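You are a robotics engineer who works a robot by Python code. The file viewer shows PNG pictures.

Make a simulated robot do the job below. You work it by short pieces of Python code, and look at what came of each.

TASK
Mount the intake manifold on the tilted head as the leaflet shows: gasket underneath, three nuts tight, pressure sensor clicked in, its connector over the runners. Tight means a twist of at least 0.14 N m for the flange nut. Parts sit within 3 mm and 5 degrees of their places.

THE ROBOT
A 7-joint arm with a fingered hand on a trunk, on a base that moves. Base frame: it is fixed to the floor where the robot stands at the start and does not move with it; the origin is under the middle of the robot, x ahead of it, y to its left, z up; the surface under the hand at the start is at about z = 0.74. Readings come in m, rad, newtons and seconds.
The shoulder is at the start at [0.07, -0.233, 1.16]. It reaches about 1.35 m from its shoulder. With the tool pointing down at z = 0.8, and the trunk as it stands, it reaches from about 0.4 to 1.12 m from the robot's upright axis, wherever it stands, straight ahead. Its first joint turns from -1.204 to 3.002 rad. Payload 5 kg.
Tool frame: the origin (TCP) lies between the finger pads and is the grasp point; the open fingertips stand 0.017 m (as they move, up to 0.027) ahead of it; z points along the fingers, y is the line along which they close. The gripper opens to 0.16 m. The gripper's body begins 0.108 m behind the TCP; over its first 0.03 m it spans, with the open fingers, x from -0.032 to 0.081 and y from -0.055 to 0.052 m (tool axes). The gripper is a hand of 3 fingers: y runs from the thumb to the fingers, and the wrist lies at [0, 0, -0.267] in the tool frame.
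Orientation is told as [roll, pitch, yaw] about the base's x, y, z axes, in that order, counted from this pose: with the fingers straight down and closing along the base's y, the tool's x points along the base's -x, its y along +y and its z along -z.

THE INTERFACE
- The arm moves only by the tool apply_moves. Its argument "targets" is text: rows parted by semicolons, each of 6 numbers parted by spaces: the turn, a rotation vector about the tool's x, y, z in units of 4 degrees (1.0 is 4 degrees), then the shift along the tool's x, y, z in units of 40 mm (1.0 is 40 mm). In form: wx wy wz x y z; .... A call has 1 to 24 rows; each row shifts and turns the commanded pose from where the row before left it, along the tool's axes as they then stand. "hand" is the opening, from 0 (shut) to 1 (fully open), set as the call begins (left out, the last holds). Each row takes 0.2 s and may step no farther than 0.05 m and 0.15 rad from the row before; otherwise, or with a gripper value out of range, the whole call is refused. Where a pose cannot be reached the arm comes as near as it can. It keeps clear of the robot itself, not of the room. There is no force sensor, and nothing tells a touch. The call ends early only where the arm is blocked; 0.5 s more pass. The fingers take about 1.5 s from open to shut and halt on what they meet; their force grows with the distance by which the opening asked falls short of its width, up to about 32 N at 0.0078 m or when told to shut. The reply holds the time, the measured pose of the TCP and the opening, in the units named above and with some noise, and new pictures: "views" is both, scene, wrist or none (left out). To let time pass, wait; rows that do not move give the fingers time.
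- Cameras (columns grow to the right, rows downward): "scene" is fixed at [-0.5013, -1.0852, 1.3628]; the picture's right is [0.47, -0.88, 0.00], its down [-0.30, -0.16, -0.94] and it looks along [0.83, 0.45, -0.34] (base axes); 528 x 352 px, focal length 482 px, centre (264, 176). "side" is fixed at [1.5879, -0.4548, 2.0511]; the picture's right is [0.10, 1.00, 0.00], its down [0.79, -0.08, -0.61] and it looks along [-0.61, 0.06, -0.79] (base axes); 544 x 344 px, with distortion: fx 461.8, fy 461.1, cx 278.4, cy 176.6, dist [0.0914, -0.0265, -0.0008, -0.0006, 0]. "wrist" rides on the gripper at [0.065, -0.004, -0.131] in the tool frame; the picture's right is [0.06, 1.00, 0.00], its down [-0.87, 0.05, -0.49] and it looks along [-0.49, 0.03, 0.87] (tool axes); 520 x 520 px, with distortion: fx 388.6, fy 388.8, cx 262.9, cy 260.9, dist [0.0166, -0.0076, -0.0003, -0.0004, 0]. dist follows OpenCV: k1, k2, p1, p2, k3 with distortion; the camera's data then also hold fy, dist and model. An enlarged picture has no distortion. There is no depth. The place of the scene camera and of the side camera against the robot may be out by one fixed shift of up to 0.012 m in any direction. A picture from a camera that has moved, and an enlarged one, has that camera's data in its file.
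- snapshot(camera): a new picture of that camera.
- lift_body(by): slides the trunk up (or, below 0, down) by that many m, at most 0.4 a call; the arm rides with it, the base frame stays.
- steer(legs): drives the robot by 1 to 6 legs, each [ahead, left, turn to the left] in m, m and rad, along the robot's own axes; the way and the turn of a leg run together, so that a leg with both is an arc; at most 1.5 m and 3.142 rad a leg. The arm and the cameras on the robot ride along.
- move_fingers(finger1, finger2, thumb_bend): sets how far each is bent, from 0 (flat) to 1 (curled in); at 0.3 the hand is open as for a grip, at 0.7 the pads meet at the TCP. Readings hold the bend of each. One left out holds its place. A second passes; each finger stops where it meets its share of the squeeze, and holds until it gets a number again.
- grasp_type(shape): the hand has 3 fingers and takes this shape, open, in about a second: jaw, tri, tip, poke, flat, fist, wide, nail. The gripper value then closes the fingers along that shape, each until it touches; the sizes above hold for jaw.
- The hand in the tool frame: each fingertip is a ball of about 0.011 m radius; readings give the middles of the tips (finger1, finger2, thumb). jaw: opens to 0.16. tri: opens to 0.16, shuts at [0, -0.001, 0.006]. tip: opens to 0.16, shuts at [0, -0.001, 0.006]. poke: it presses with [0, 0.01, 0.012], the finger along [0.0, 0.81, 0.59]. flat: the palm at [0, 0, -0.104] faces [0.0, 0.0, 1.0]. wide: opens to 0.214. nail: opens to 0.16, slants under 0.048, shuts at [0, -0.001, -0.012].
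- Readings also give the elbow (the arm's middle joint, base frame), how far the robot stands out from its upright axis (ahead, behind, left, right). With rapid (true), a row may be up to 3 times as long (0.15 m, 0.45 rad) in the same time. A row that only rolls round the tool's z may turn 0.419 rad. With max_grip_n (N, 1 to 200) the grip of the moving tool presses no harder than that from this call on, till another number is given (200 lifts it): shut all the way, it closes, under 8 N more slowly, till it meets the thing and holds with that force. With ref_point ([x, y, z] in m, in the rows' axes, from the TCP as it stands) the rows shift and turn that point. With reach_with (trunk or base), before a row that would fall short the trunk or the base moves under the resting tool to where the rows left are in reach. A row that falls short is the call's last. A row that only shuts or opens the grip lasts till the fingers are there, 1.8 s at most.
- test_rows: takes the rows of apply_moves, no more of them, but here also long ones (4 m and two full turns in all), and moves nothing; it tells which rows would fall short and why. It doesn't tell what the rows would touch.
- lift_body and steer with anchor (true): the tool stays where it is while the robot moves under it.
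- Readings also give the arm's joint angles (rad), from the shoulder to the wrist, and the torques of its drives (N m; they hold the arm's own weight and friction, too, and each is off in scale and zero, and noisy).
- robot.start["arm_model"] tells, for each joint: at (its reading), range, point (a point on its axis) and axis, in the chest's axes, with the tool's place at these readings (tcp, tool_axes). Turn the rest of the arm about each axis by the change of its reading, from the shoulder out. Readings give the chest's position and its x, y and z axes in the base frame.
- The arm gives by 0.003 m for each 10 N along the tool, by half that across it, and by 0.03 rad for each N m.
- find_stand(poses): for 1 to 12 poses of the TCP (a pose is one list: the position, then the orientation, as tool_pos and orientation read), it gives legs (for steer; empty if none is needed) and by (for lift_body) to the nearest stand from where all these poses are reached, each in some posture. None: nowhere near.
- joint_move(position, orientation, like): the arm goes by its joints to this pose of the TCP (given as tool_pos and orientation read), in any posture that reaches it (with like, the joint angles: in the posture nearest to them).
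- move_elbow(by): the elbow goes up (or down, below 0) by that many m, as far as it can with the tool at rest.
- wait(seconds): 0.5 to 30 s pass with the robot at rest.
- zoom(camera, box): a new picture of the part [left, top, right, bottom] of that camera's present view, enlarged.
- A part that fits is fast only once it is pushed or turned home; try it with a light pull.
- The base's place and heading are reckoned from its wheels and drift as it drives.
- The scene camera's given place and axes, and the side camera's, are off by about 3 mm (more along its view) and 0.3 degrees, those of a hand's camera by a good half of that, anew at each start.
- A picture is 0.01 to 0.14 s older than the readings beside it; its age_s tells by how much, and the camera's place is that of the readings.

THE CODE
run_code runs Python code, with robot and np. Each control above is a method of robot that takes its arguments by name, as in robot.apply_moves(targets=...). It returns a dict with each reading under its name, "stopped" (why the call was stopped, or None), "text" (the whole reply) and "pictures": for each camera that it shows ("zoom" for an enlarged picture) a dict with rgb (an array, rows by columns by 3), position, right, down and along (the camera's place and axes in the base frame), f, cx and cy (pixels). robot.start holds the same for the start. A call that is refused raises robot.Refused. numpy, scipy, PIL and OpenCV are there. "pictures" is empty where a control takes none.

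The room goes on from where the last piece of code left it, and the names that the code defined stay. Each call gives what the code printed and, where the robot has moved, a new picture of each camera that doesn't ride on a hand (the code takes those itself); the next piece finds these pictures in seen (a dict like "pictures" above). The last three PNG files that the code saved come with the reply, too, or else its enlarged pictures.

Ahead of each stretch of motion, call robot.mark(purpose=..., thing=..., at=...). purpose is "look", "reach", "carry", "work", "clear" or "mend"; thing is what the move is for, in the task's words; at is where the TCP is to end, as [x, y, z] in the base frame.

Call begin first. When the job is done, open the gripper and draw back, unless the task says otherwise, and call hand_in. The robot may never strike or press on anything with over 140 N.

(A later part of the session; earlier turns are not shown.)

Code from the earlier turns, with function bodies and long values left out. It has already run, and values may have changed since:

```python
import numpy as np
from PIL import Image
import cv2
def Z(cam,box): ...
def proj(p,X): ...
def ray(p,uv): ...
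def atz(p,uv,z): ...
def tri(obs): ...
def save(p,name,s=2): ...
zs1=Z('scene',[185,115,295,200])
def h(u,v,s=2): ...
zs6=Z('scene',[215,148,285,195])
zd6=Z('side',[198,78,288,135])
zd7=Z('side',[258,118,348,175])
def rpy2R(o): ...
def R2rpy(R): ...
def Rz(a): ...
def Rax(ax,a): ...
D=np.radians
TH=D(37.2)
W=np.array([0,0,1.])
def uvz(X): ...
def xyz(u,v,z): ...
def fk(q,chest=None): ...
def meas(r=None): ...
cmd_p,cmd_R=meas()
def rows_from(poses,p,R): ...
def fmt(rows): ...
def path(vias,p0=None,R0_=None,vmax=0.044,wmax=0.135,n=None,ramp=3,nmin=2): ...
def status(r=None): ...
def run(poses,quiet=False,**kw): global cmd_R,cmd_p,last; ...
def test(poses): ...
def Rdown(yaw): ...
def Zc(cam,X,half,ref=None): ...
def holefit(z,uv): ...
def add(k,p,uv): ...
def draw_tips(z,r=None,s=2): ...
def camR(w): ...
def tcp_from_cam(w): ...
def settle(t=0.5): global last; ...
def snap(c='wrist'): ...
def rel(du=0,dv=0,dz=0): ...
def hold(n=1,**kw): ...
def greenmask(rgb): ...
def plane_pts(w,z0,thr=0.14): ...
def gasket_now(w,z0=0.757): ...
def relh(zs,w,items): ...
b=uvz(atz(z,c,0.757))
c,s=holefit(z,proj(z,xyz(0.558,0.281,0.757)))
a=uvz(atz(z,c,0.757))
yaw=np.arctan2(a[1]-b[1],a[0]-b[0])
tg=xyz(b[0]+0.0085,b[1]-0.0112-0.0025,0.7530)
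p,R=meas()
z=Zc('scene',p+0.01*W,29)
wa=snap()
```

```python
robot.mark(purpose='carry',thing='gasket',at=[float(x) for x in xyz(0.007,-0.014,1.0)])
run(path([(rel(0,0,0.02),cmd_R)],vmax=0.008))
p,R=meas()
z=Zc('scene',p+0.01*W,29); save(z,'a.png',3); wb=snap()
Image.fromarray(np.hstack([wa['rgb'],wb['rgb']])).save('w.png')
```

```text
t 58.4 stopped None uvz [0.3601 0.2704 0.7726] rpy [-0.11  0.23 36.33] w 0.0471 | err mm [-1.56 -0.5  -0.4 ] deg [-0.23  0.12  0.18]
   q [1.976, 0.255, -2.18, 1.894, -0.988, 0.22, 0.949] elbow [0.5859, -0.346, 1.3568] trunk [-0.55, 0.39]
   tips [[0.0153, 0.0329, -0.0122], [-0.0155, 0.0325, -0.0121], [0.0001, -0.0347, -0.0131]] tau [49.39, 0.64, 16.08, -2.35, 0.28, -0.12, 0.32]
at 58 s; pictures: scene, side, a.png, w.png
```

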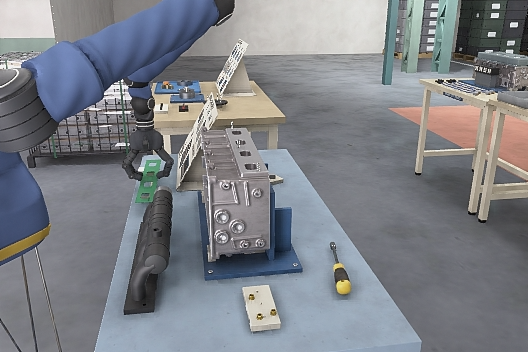

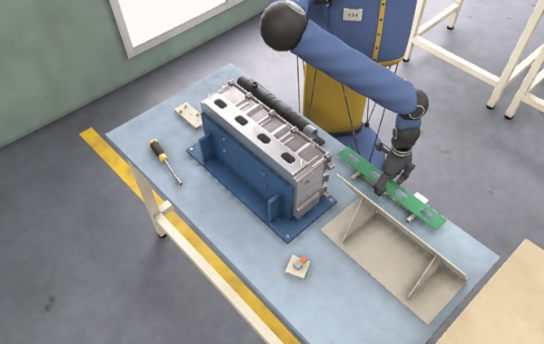

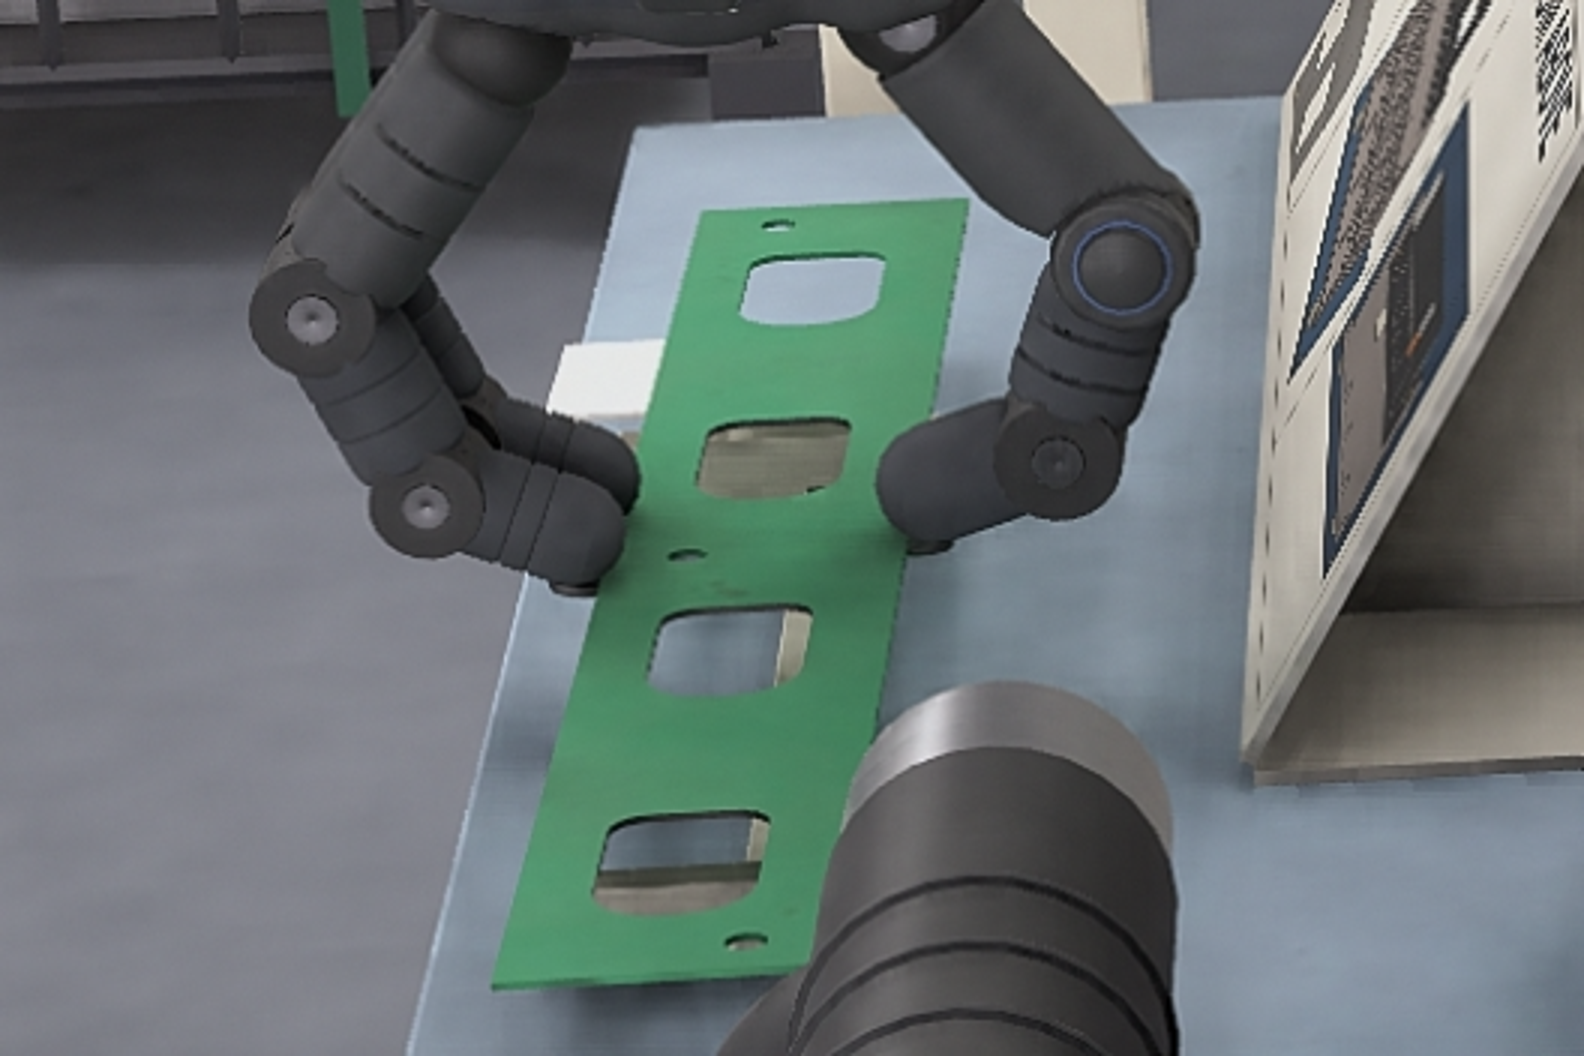

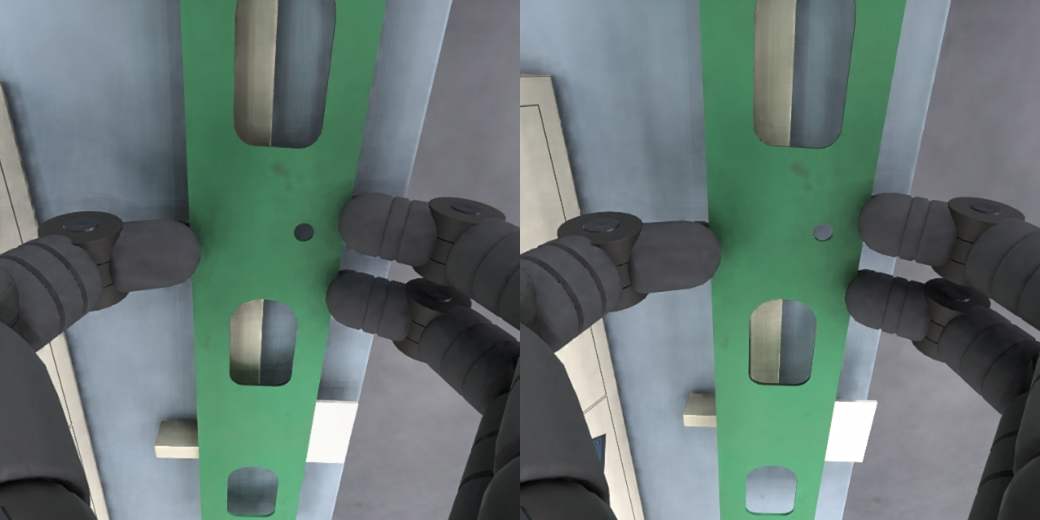

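```python
def gview(w):
    z1=Z('wrist',[260,189,346,275]); c1,_=holefit(z1,(260,260))
    z2=Z('wrist',[207,434,293,520]); c2,s2=holefit(z2,(260,340))
    return c1,c2,s2
print(gview(wb)); settle(1.5); print(gview(None)); status()
z=Zc('scene',p+0.01*W,29); save(z,'a.png',2)
```

```text
(array([259.6388, 257.3283]), array([265.3214, 337.4411]), array([  114,   192,   310,   286, 78744], dtype=int32))
(array([259.6314, 257.3555]), array([265.3102, 337.453 ]), array([  114,   192,   310,   286, 78761], dtype=int32))
t 59.9 stopped None uvz [0.3601 0.2704 0.7724] rpy [-0.11  0.23 36.33] w 0.0471 | err mm [-1.56 -0.5  -0.6 ] deg [-0.23  0.12  0.18]
   q [1.976, 0.255, -2.18, 1.894, -0.988, 0.22, 0.949] elbow [0.5859, -0.346, 1.3568] trunk [-0.55, 0.39]
   tips [[0.0153, 0.0329, -0.0122], [-0.0155, 0.0325, -0.0121], [0.0001, -0.0347, -0.0131]] tau [50.5, 0.49, 15.15, -2.15, 0.23, -0.17, 0.1]
at 60 s; pictures: scene, side, a.png
```

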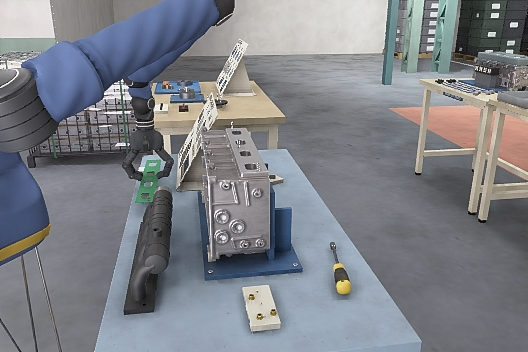

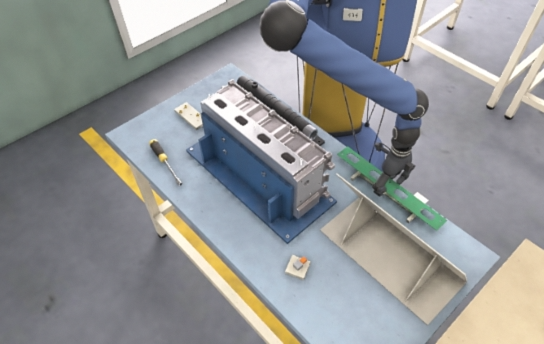

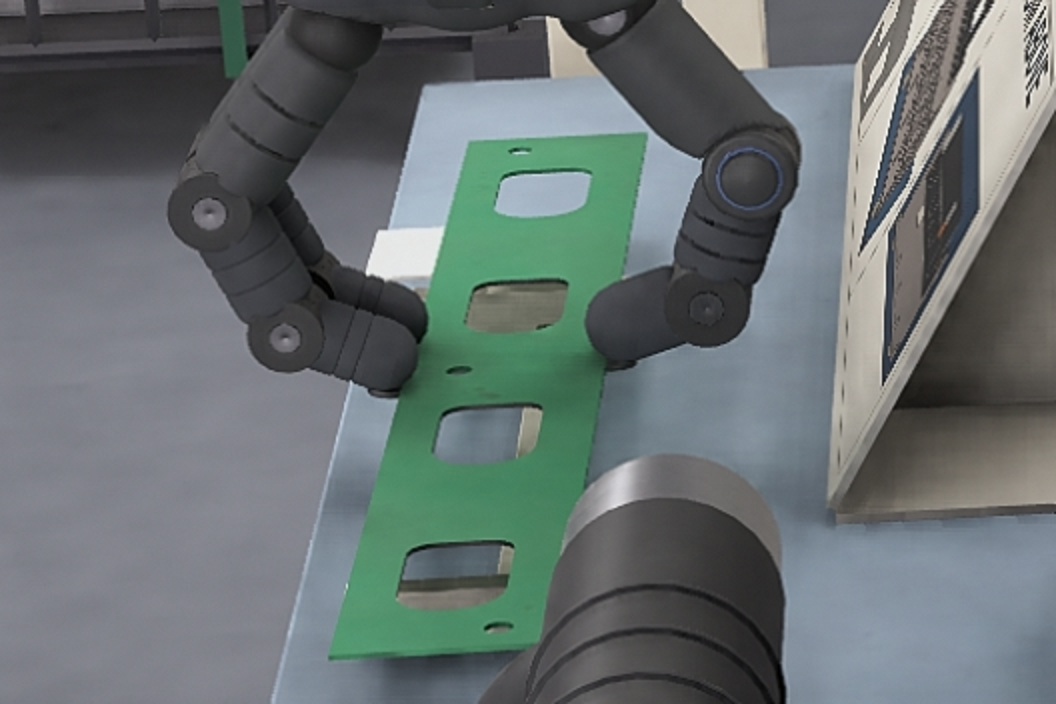

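```python
Rh=Rz(D(0.85))@cmd_R
ps=path([(xyz(0.35,0.268,0.88),cmd_R),(xyz(0.22,0.225,1.035),Rh),(xyz(0.06,0.07,1.06),Rh),(xyz(0.0065,-0.0202,1.022),Rh)],vmax=0.036,ramp=4)
print(len(ps)); test(ps)
run(ps); settle()
p,R=meas()
z=Zc('scene',xyz(-0.03,-0.014,1.005),36); save(z,'a.png',3); zs12=z
z=Zc('side',xyz(0,-0.014,1.0),50); save(z,'b.png',3); zd12=z
wa=snap(); save(wa,'w.png',2)
```

```text
23
every row is in reach
fingertips at the last pose, as now bent (base frame): [[0.556, -0.423, 1.036], [0.58, -0.404, 1.036], [0.609, -0.468, 1.037]]
t 65.5 stopped None uvz [ 0.0058 -0.0186  1.0251] rpy [ 0.17  0.29 36.84] w 0.0462 | err mm [-0.69  1.64  3.1 ] deg [-0.03  0.33 -0.15]
   q [2.609, 1.037, -2.384, 2.126, -1.456, 0.459, 0.267] elbow [0.247, -0.7025, 1.4126] trunk [-0.55, 0.39]
   tips [[0.0147, 0.0305, -0.012], [-0.0152, 0.0323, -0.0114], [-0.0004, -0.0337, -0.0126]] tau [27.0, -26.39, 16.03, -6.88, 0.21, -0.07, 0.11]
at 66 s; pictures: scene, side, a.png, b.png, w.png
```

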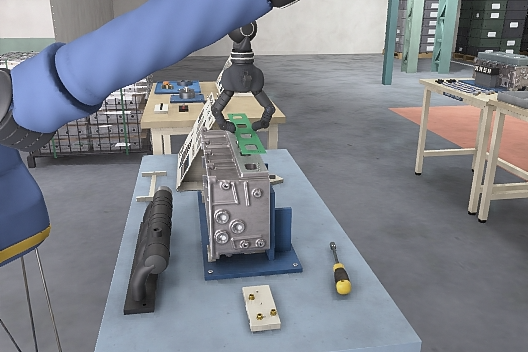

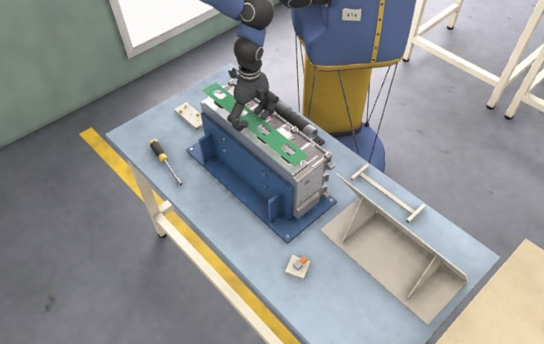

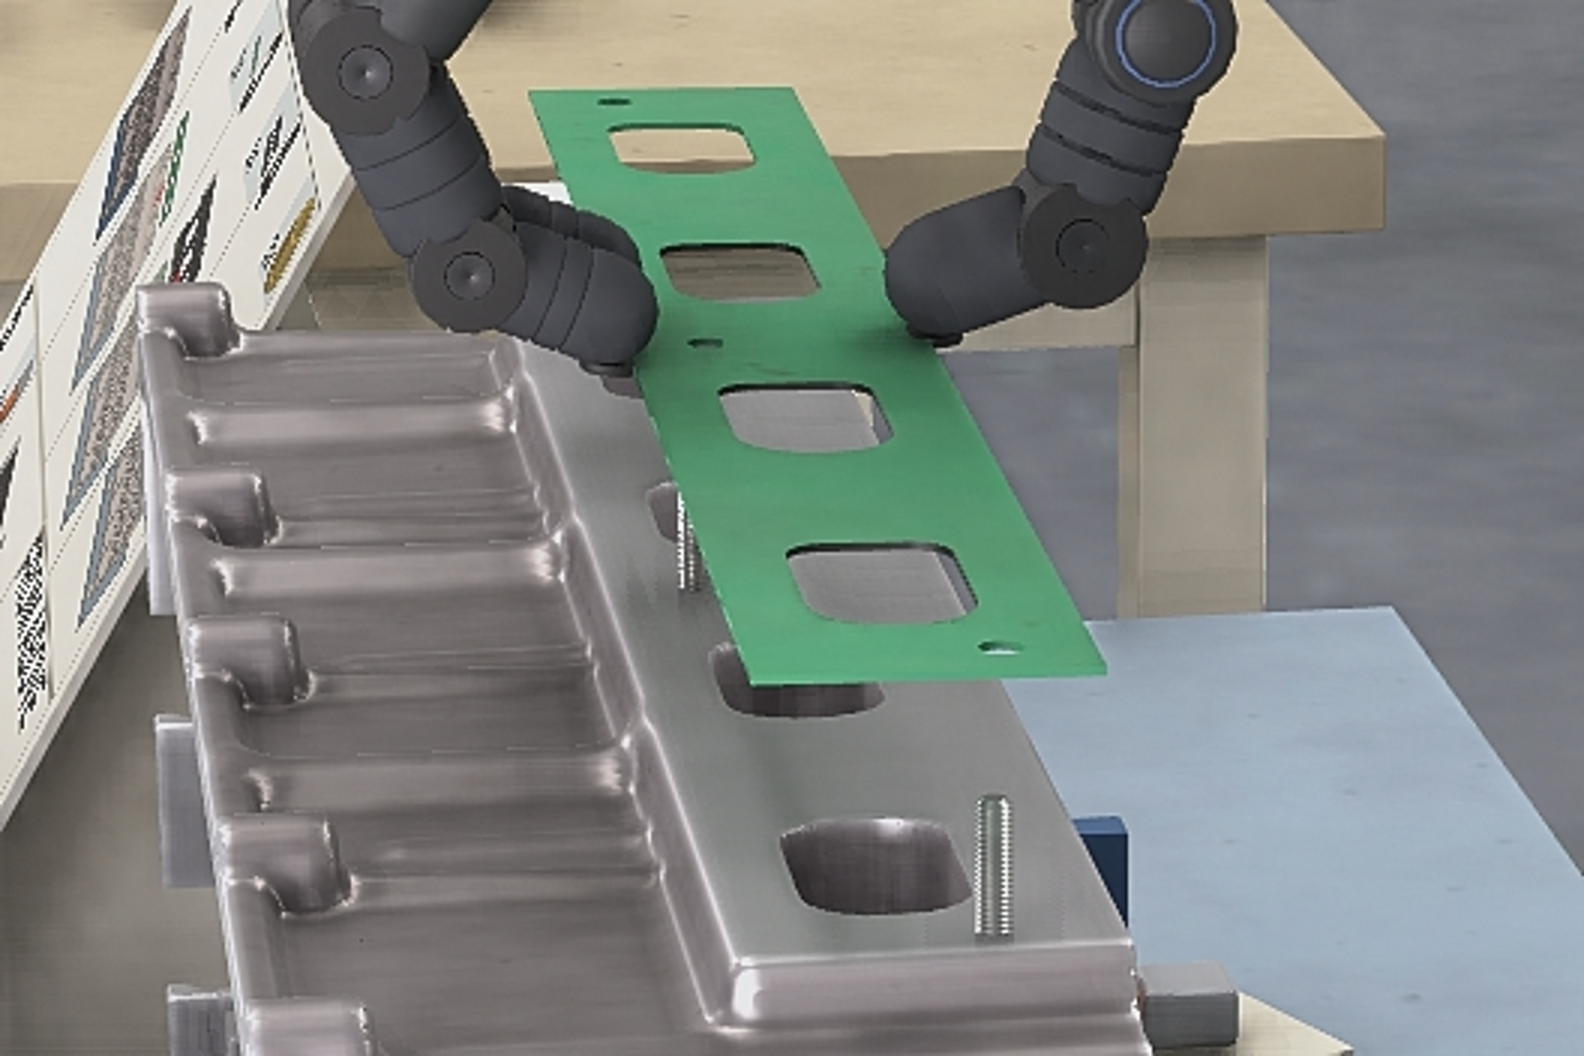

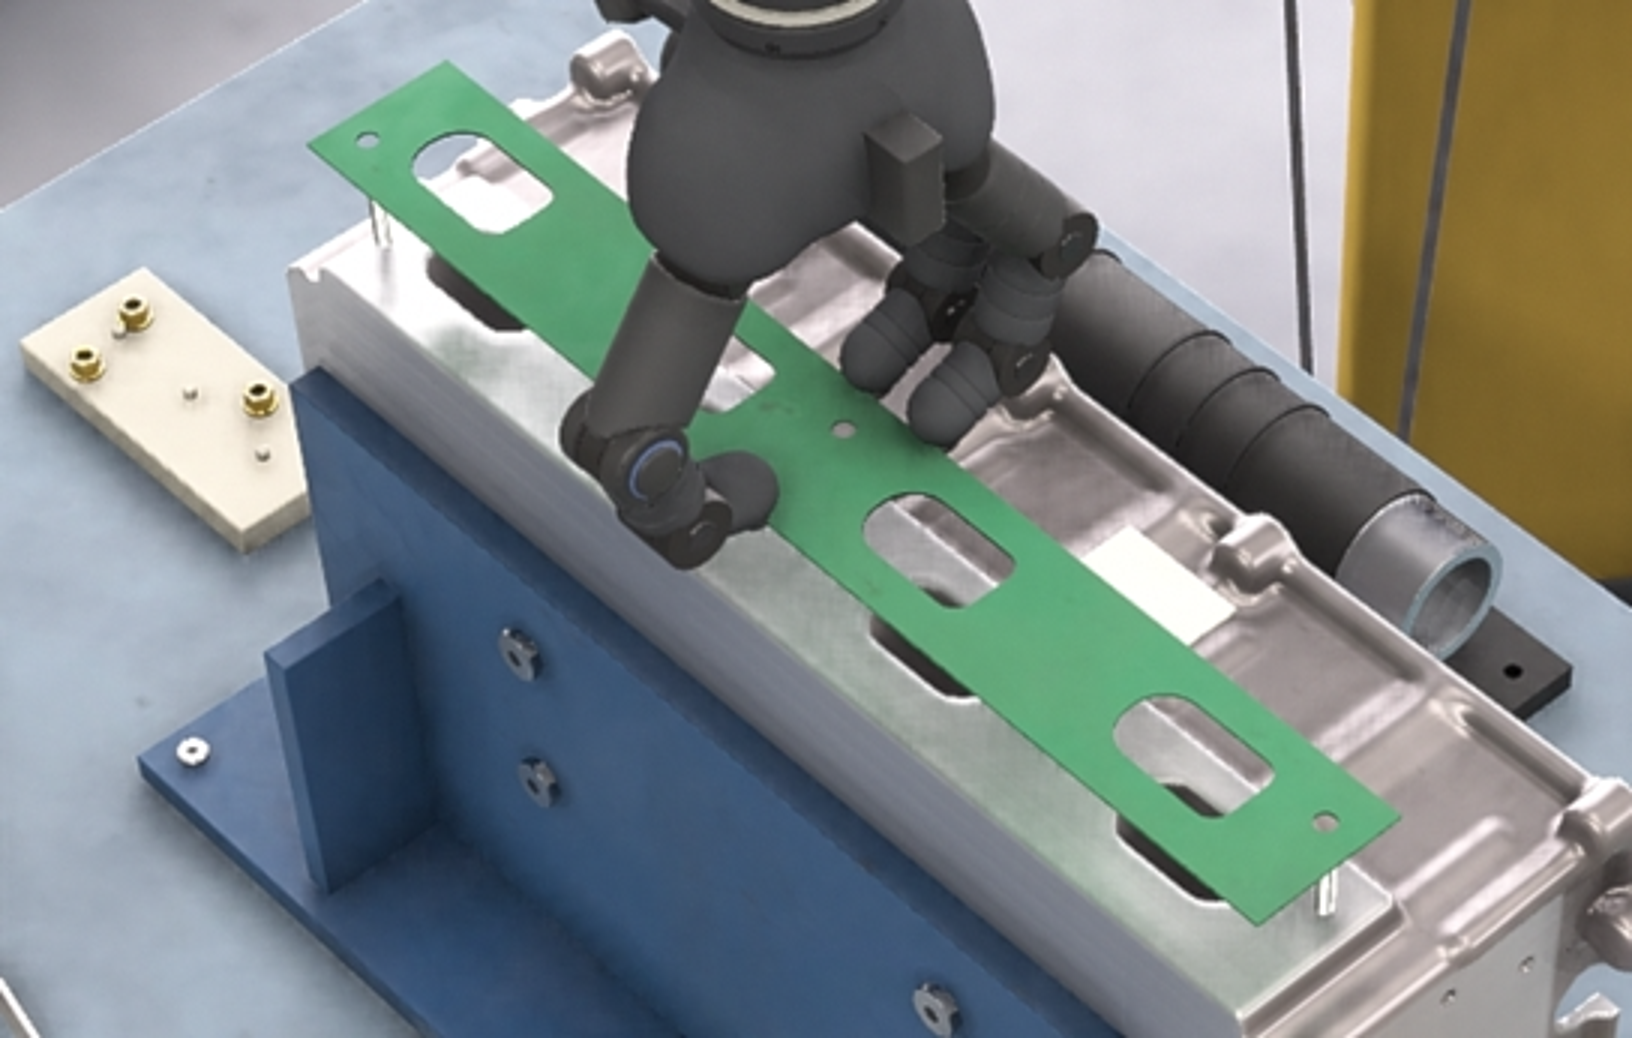

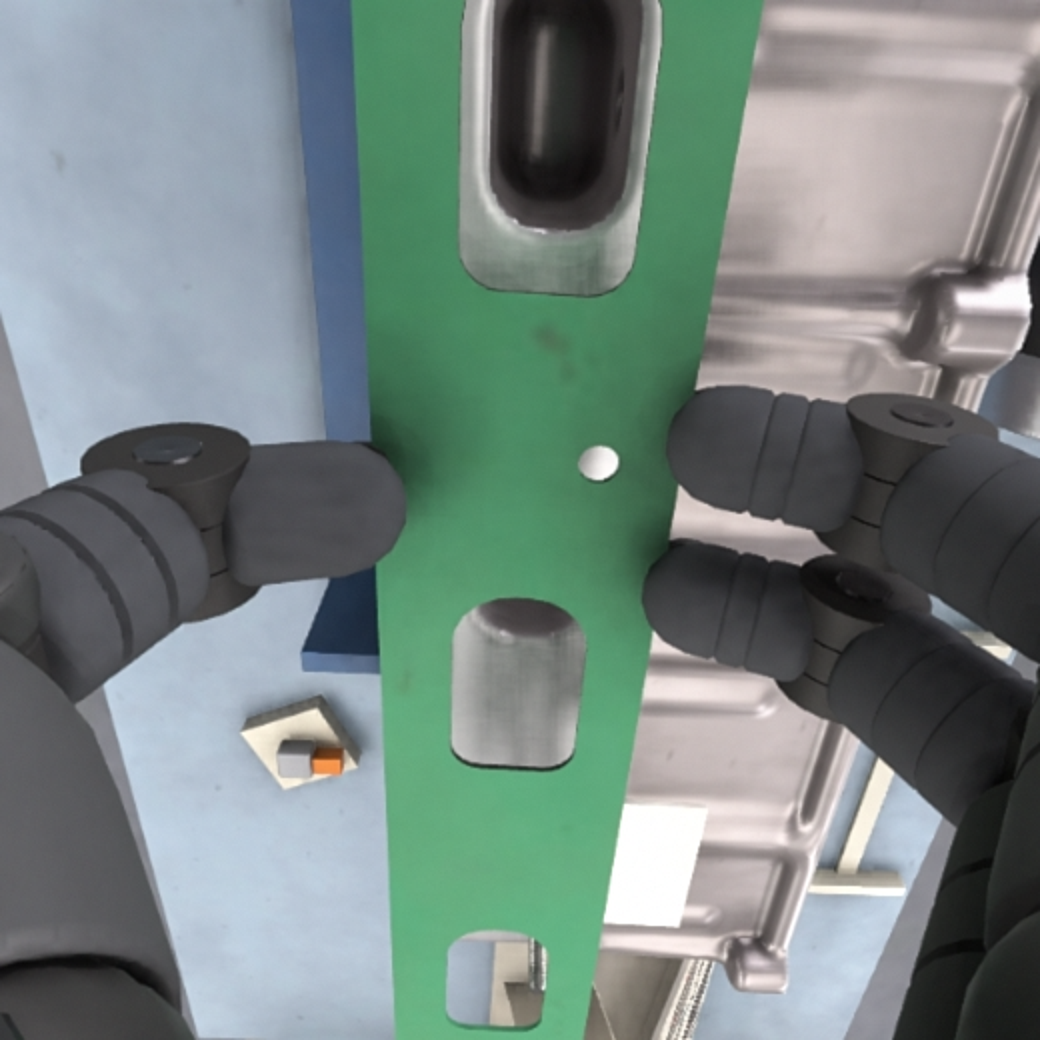

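```python
ST={}
ST['C']=tri([(zs6,h(662,208)),(zd6,h(133,204))])[0]; print(uvz(ST['C']),uvz(tri([(zs6,h(662,347)),(zd6,h(141,268))])[0]))
ST['B']=tri([(zs1,h(514,205)),(zd6,h(686,539))])[0]; print(uvz(ST['B']),uvz(tri([(zs1,h(516,270)),(zd6,h(689,598))])[0]))
ST['A']=tri([(zs1,h(460,57)),(zd7,h(521,502))])[0]; print(uvz(ST['A']),uvz(tri([(zs1,h(460,114)),(zd7,h(519,566))])[0]))
def holefit2(z,uv,rad=40,frac=0.5):
    g=cv2.GaussianBlur(greenmask(z['rgb']),(0,0),0.7)
    x0,y0=int(uv[0]),int(uv[1]); sub=g[max(0,y0-rad):y0+rad,max(0,x0-rad):x0+rad]
    m=(g<np.percentile(sub,75)*frac).astype(np.uint8)
    n,lab,st,cen=cv2.connectedComponentsWithStats(m)
    i=min([i for i in range(1,n) if 4<st[i,4]<3000],key=lambda i:np.linalg.norm(cen[i]-uv))
    return cen[i]
def gasket_holes(guess):
    out={};ims=[]
    sc_,sd_=snap('scene'),snap('side')
    for k,X in guess.items():
        a=Zc('scene',X,29,sc_); b=Zc('side',X,28,sd_)
        ca=holefit2(a,proj(a,X)); cb=holefit2(b,proj(b,X))
        out[k],e=tri([(a,ca),(b,cb)])
        row=[]
        for z,c in((a,ca),(b,cb)):
            im=cv2.getRectSubPix(z['rgb'],(80,60),tuple(map(float,c))); im=cv2.resize(im,None,fx=5,fy=5,interpolation=cv2.INTER_CUBIC); cv2.drawMarker(im,(200,150),(255,0,0),cv2.MARKER_CROSS,12,1); row.append(im)
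        ims.append(np.vstack(row))
        print(k,'hole-stud mm',np.round((uvz(out[k])-uvz(ST[k]))*1e3,2),e)
    Image.fromarray(np.hstack(ims)).save('g.png')
    return out
h3=lambda u,v:h(u,v,3)
G={k:tri([(zs12,h3(*a)),(zd12,h3(*b))])[0] for k,(a,b) in dict(A=((615,101),(1324,821)),B=((705,343),(843,429)),C=((1000,648),(367,139))).items()}
for k in G: print(k,np.round((uvz(G[k])-uvz(ST[k]))*1e3,2))
G=gasket_holes(G)
```

```text
[-0.1971 -0.0271  1.0078] [-0.1971 -0.0273  0.9847]
[-0.0002  0.0006  1.0074] [-0.0003  0.0005  0.9854]
[0.2048 0.0004 1.0078] [0.2062 0.0002 0.9853]
A [ 2.86 -5.04 22.76]
B [ 2.34 -3.13 24.  ]
C [ 2.34 -1.55 24.08]
A hole-stud mm [  0.59 -11.13  16.43] [array([-15.6,  -7.6]), array([-14.7,  12.1])]
B hole-stud mm [ 11.21 -10.39  34.85] [array([0.3, 0.1]), array([0. , 0.1])]
C hole-stud mm [ 2.61 -1.72 23.38] [array([2.4, 0.8]), array([ 1.4, -0.8])]
at 66 s; pictures: g.png
```

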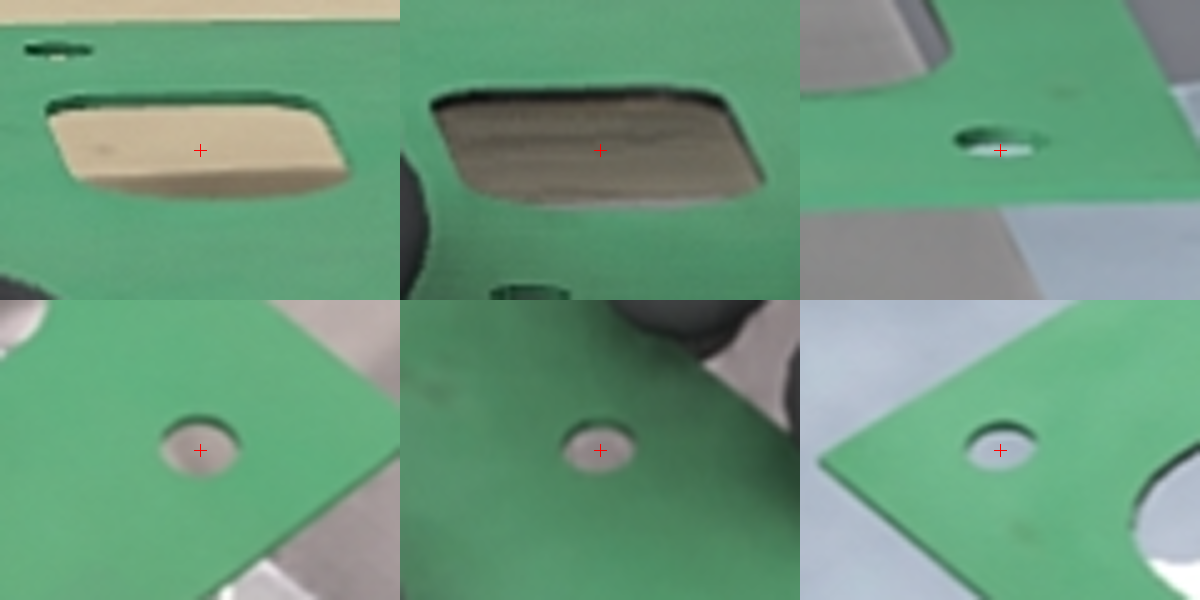

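```python
ST['A']=xyz(0.2057,0.0003,1.0076); ST['B']=xyz(-0.0002,0.0005,1.0076); ST['C']=xyz(-0.1971,-0.0272,1.0076)
def holefit2(z,uv,rx=16,ry=11):
    im=cv2.GaussianBlur(z['rgb'].astype(np.float32),(0,0),0.6)
    x0,y0=int(round(uv[0])),int(round(uv[1])); sub=im[y0-ry:y0+ry+1,x0-rx:x0+rx+1]
    med=np.median(sub.reshape(-1,3),0); d=np.linalg.norm(sub-med,axis=-1)
    m=(d>max(14,0.25*d.max())).astype(np.uint8); m=cv2.morphologyEx(m,cv2.MORPH_CLOSE,np.ones((3,3),np.uint8))
    n,lab,st,cen=cv2.connectedComponentsWithStats(m)
    i=min([i for i in range(1,n) if st[i,4]>12],key=lambda i:np.linalg.norm(cen[i]-[rx,ry]))
    pts=np.argwhere(lab==i)[:,::-1].astype(np.int32); hull=cv2.convexHull(pts); M=cv2.moments(hull)
    return np.array([M['m10']/M['m00']+x0-rx,M['m01']/M['m00']+y0-ry])
run(path([(rel(-0.0023,0.0032,-0.019),Rz(D(0.5))@cmd_R)],vmax=0.01)); settle()
G=gasket_holes({k:ST[k]+[0,0,0.0045] for k in 'ABC'})
z=Z('wrist',[256,189,342,275]); save(z,'w.png',1)
z=Zc('scene',ST['C'],29); save(z,'a.png',2)
```

```text
t 67.5 stopped None uvz [ 0.0031 -0.016   1.0054] rpy [ 0.11  0.46 37.36] w 0.0372 | err mm [-1.1   0.99  2.4 ] deg [-0.19  0.43 -0.14]
   q [2.594, 1.049, -2.4, 2.149, -1.429, 0.431, 0.276] elbow [0.2496, -0.7097, 1.4039] trunk [-0.55, 0.39]
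   tips [[0.0152, 0.0306, -0.0123], [-0.0151, 0.0301, -0.0124], [-0.0002, -0.031, -0.0137]] tau [28.79, -26.69, 16.25, -6.21, 0.07, -0.26, 0.37]
A hole-stud mm [-1.55  1.59  0.58] [array([-3. , -1.5]), array([-2.9,  2.5])]
B hole-stud mm [-1.77  1.03  0.85] [array([-1. , -0.5]), array([-1. ,  0.8])]
C hole-stud mm [ 0.58  0.06 -0.06] [array([2. , 0.7]), array([ 1.1, -0.7])]
at 68 s; pictures: scene, side, g.png, w.png, a.png
```

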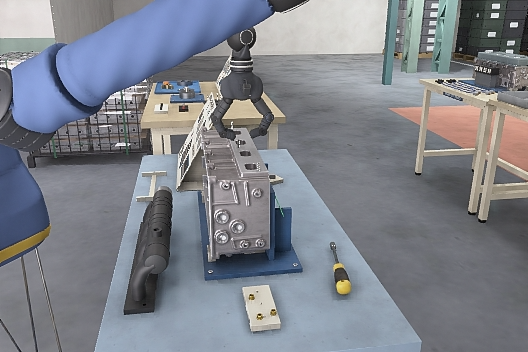

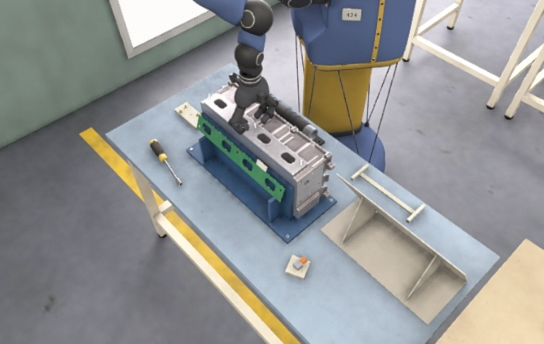

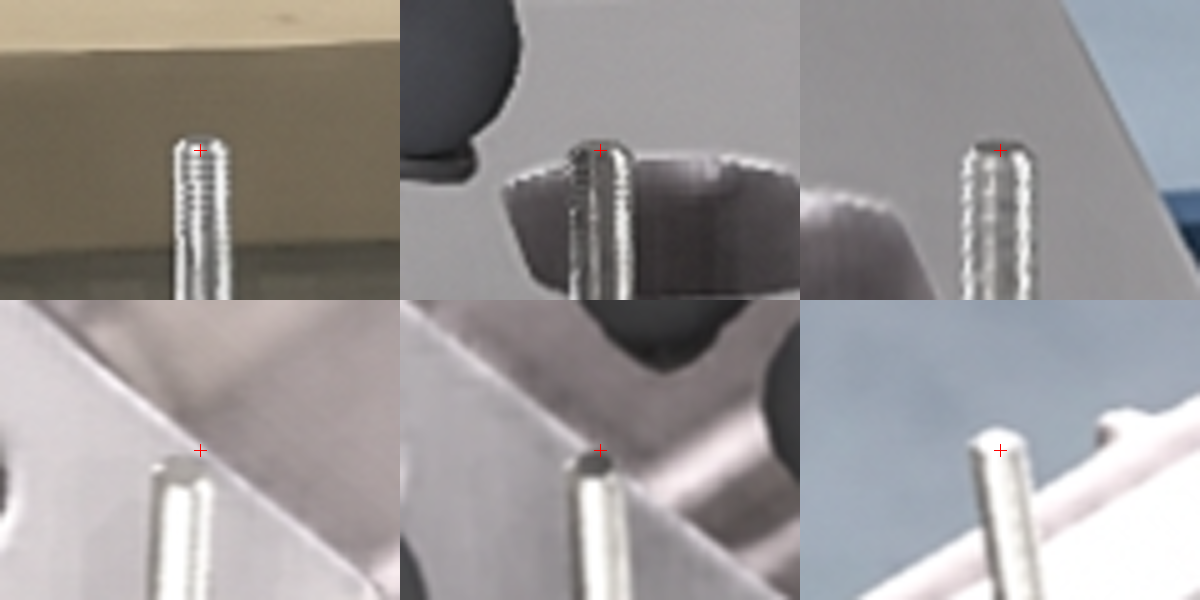

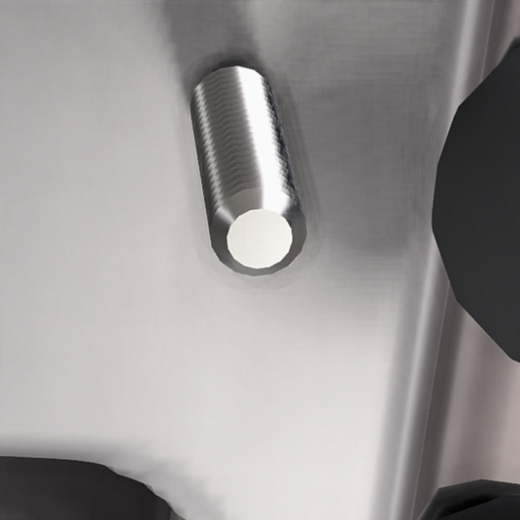

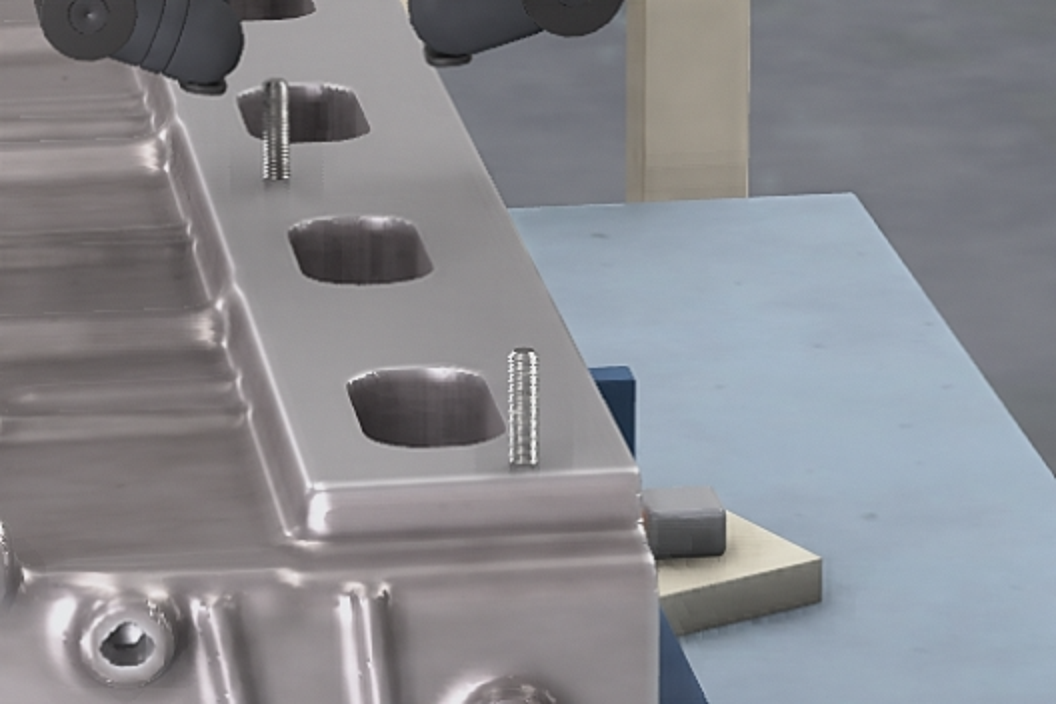

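```python
wst=snap(); zst=Z('wrist',[256,189,342,275]); p_st=meas()
settle(1.5)
z=Z('side',[150,80,350,280]); save(z,'a.png',2)
z=Z('scene',[230,160,370,300]); save(z,'b.png',2)
save(snap(),'w.png',2)
```

```text
at 69 s; pictures: scene, side, a.png, b.png, w.png
```

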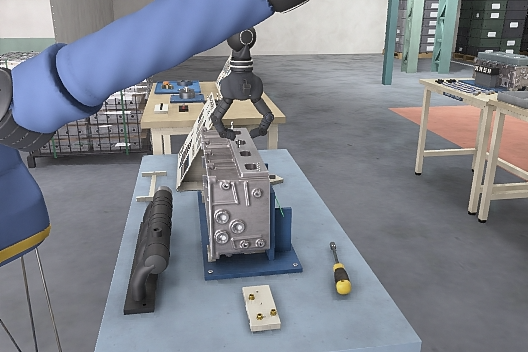

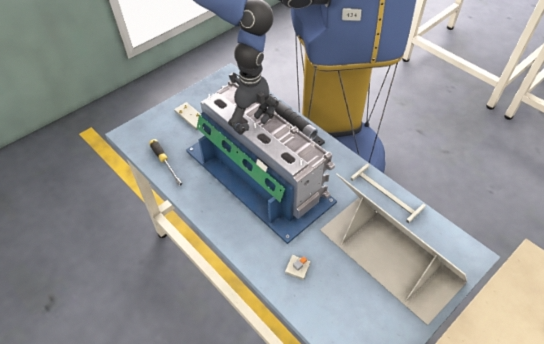

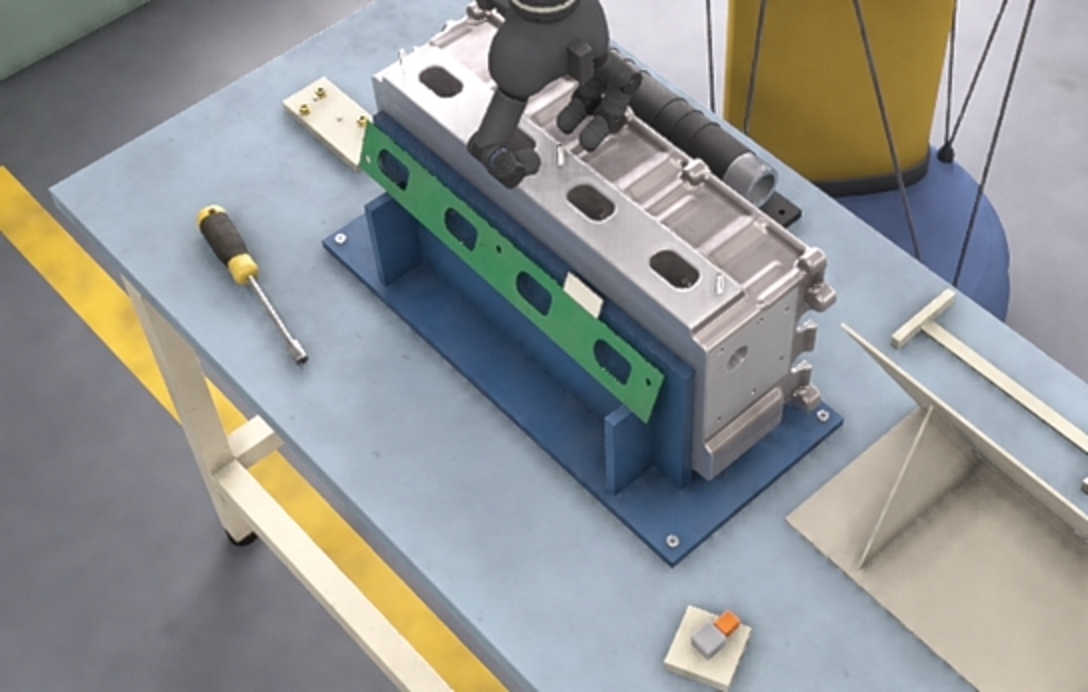

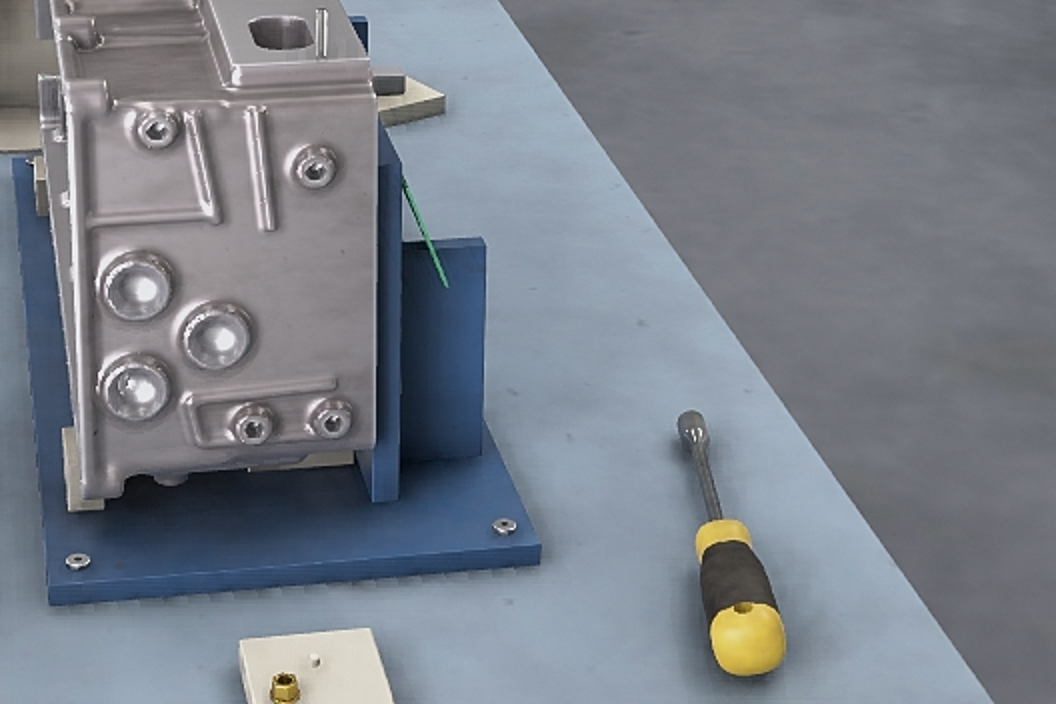

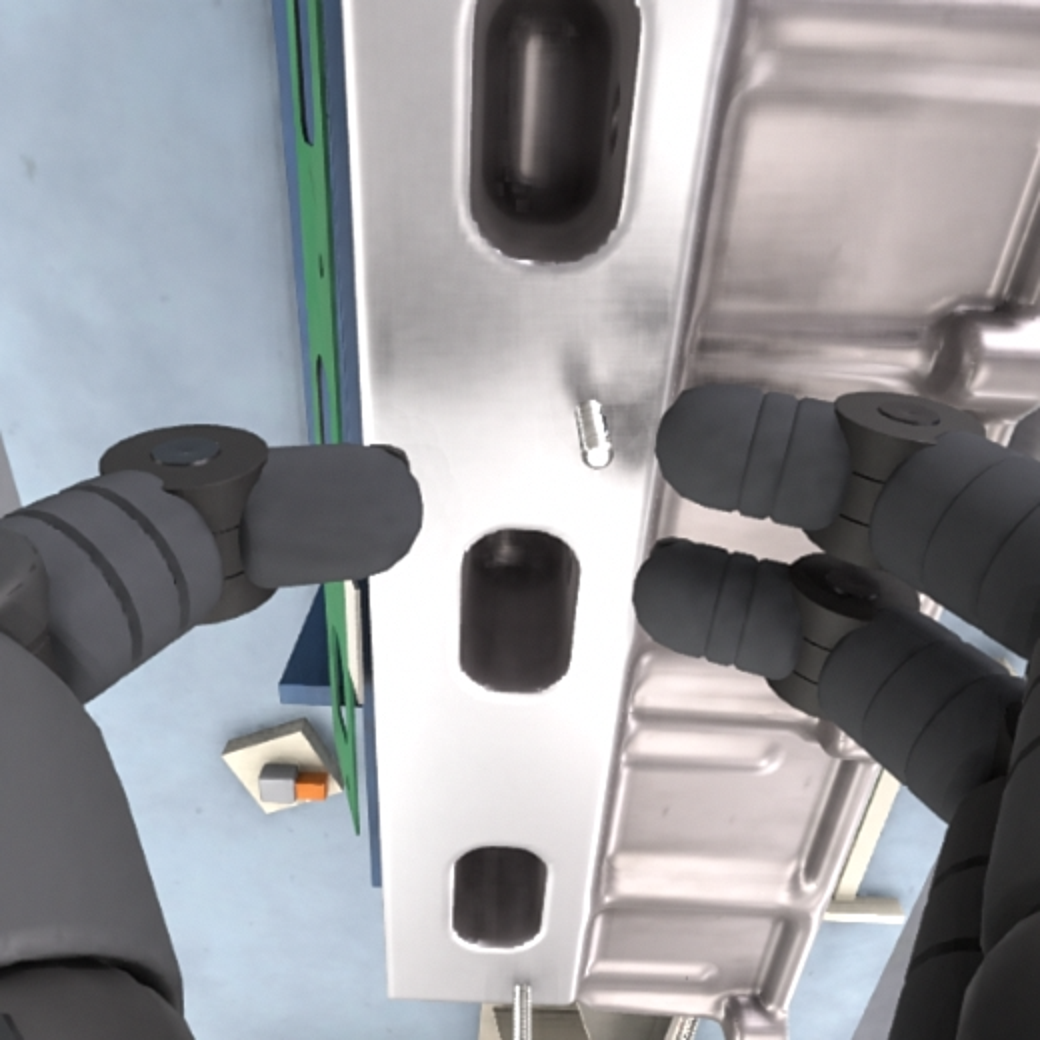

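```python
p,R=meas()
z=Zc('scene',p+0.01*W+[0,0.006,0.004],29); zn=z
im=Image.fromarray(z['rgb']).crop((150,120,380,230)).resize((1610,770),Image.LANCZOS); im.save('a.png')
print(z['f'],np.linalg.norm(p-z['position']))
zd13=Z('side',[185,105,250,170]); save(zd13,'b.png',3)
zd14=Z('side',[235,145,300,210]); save(zd14,'c.png',3)
zs13=Z('scene',[245,175,320,233])
```

```text
2925.7 1.3126942103932657
at 69 s; pictures: a.png, b.png, c.png
```

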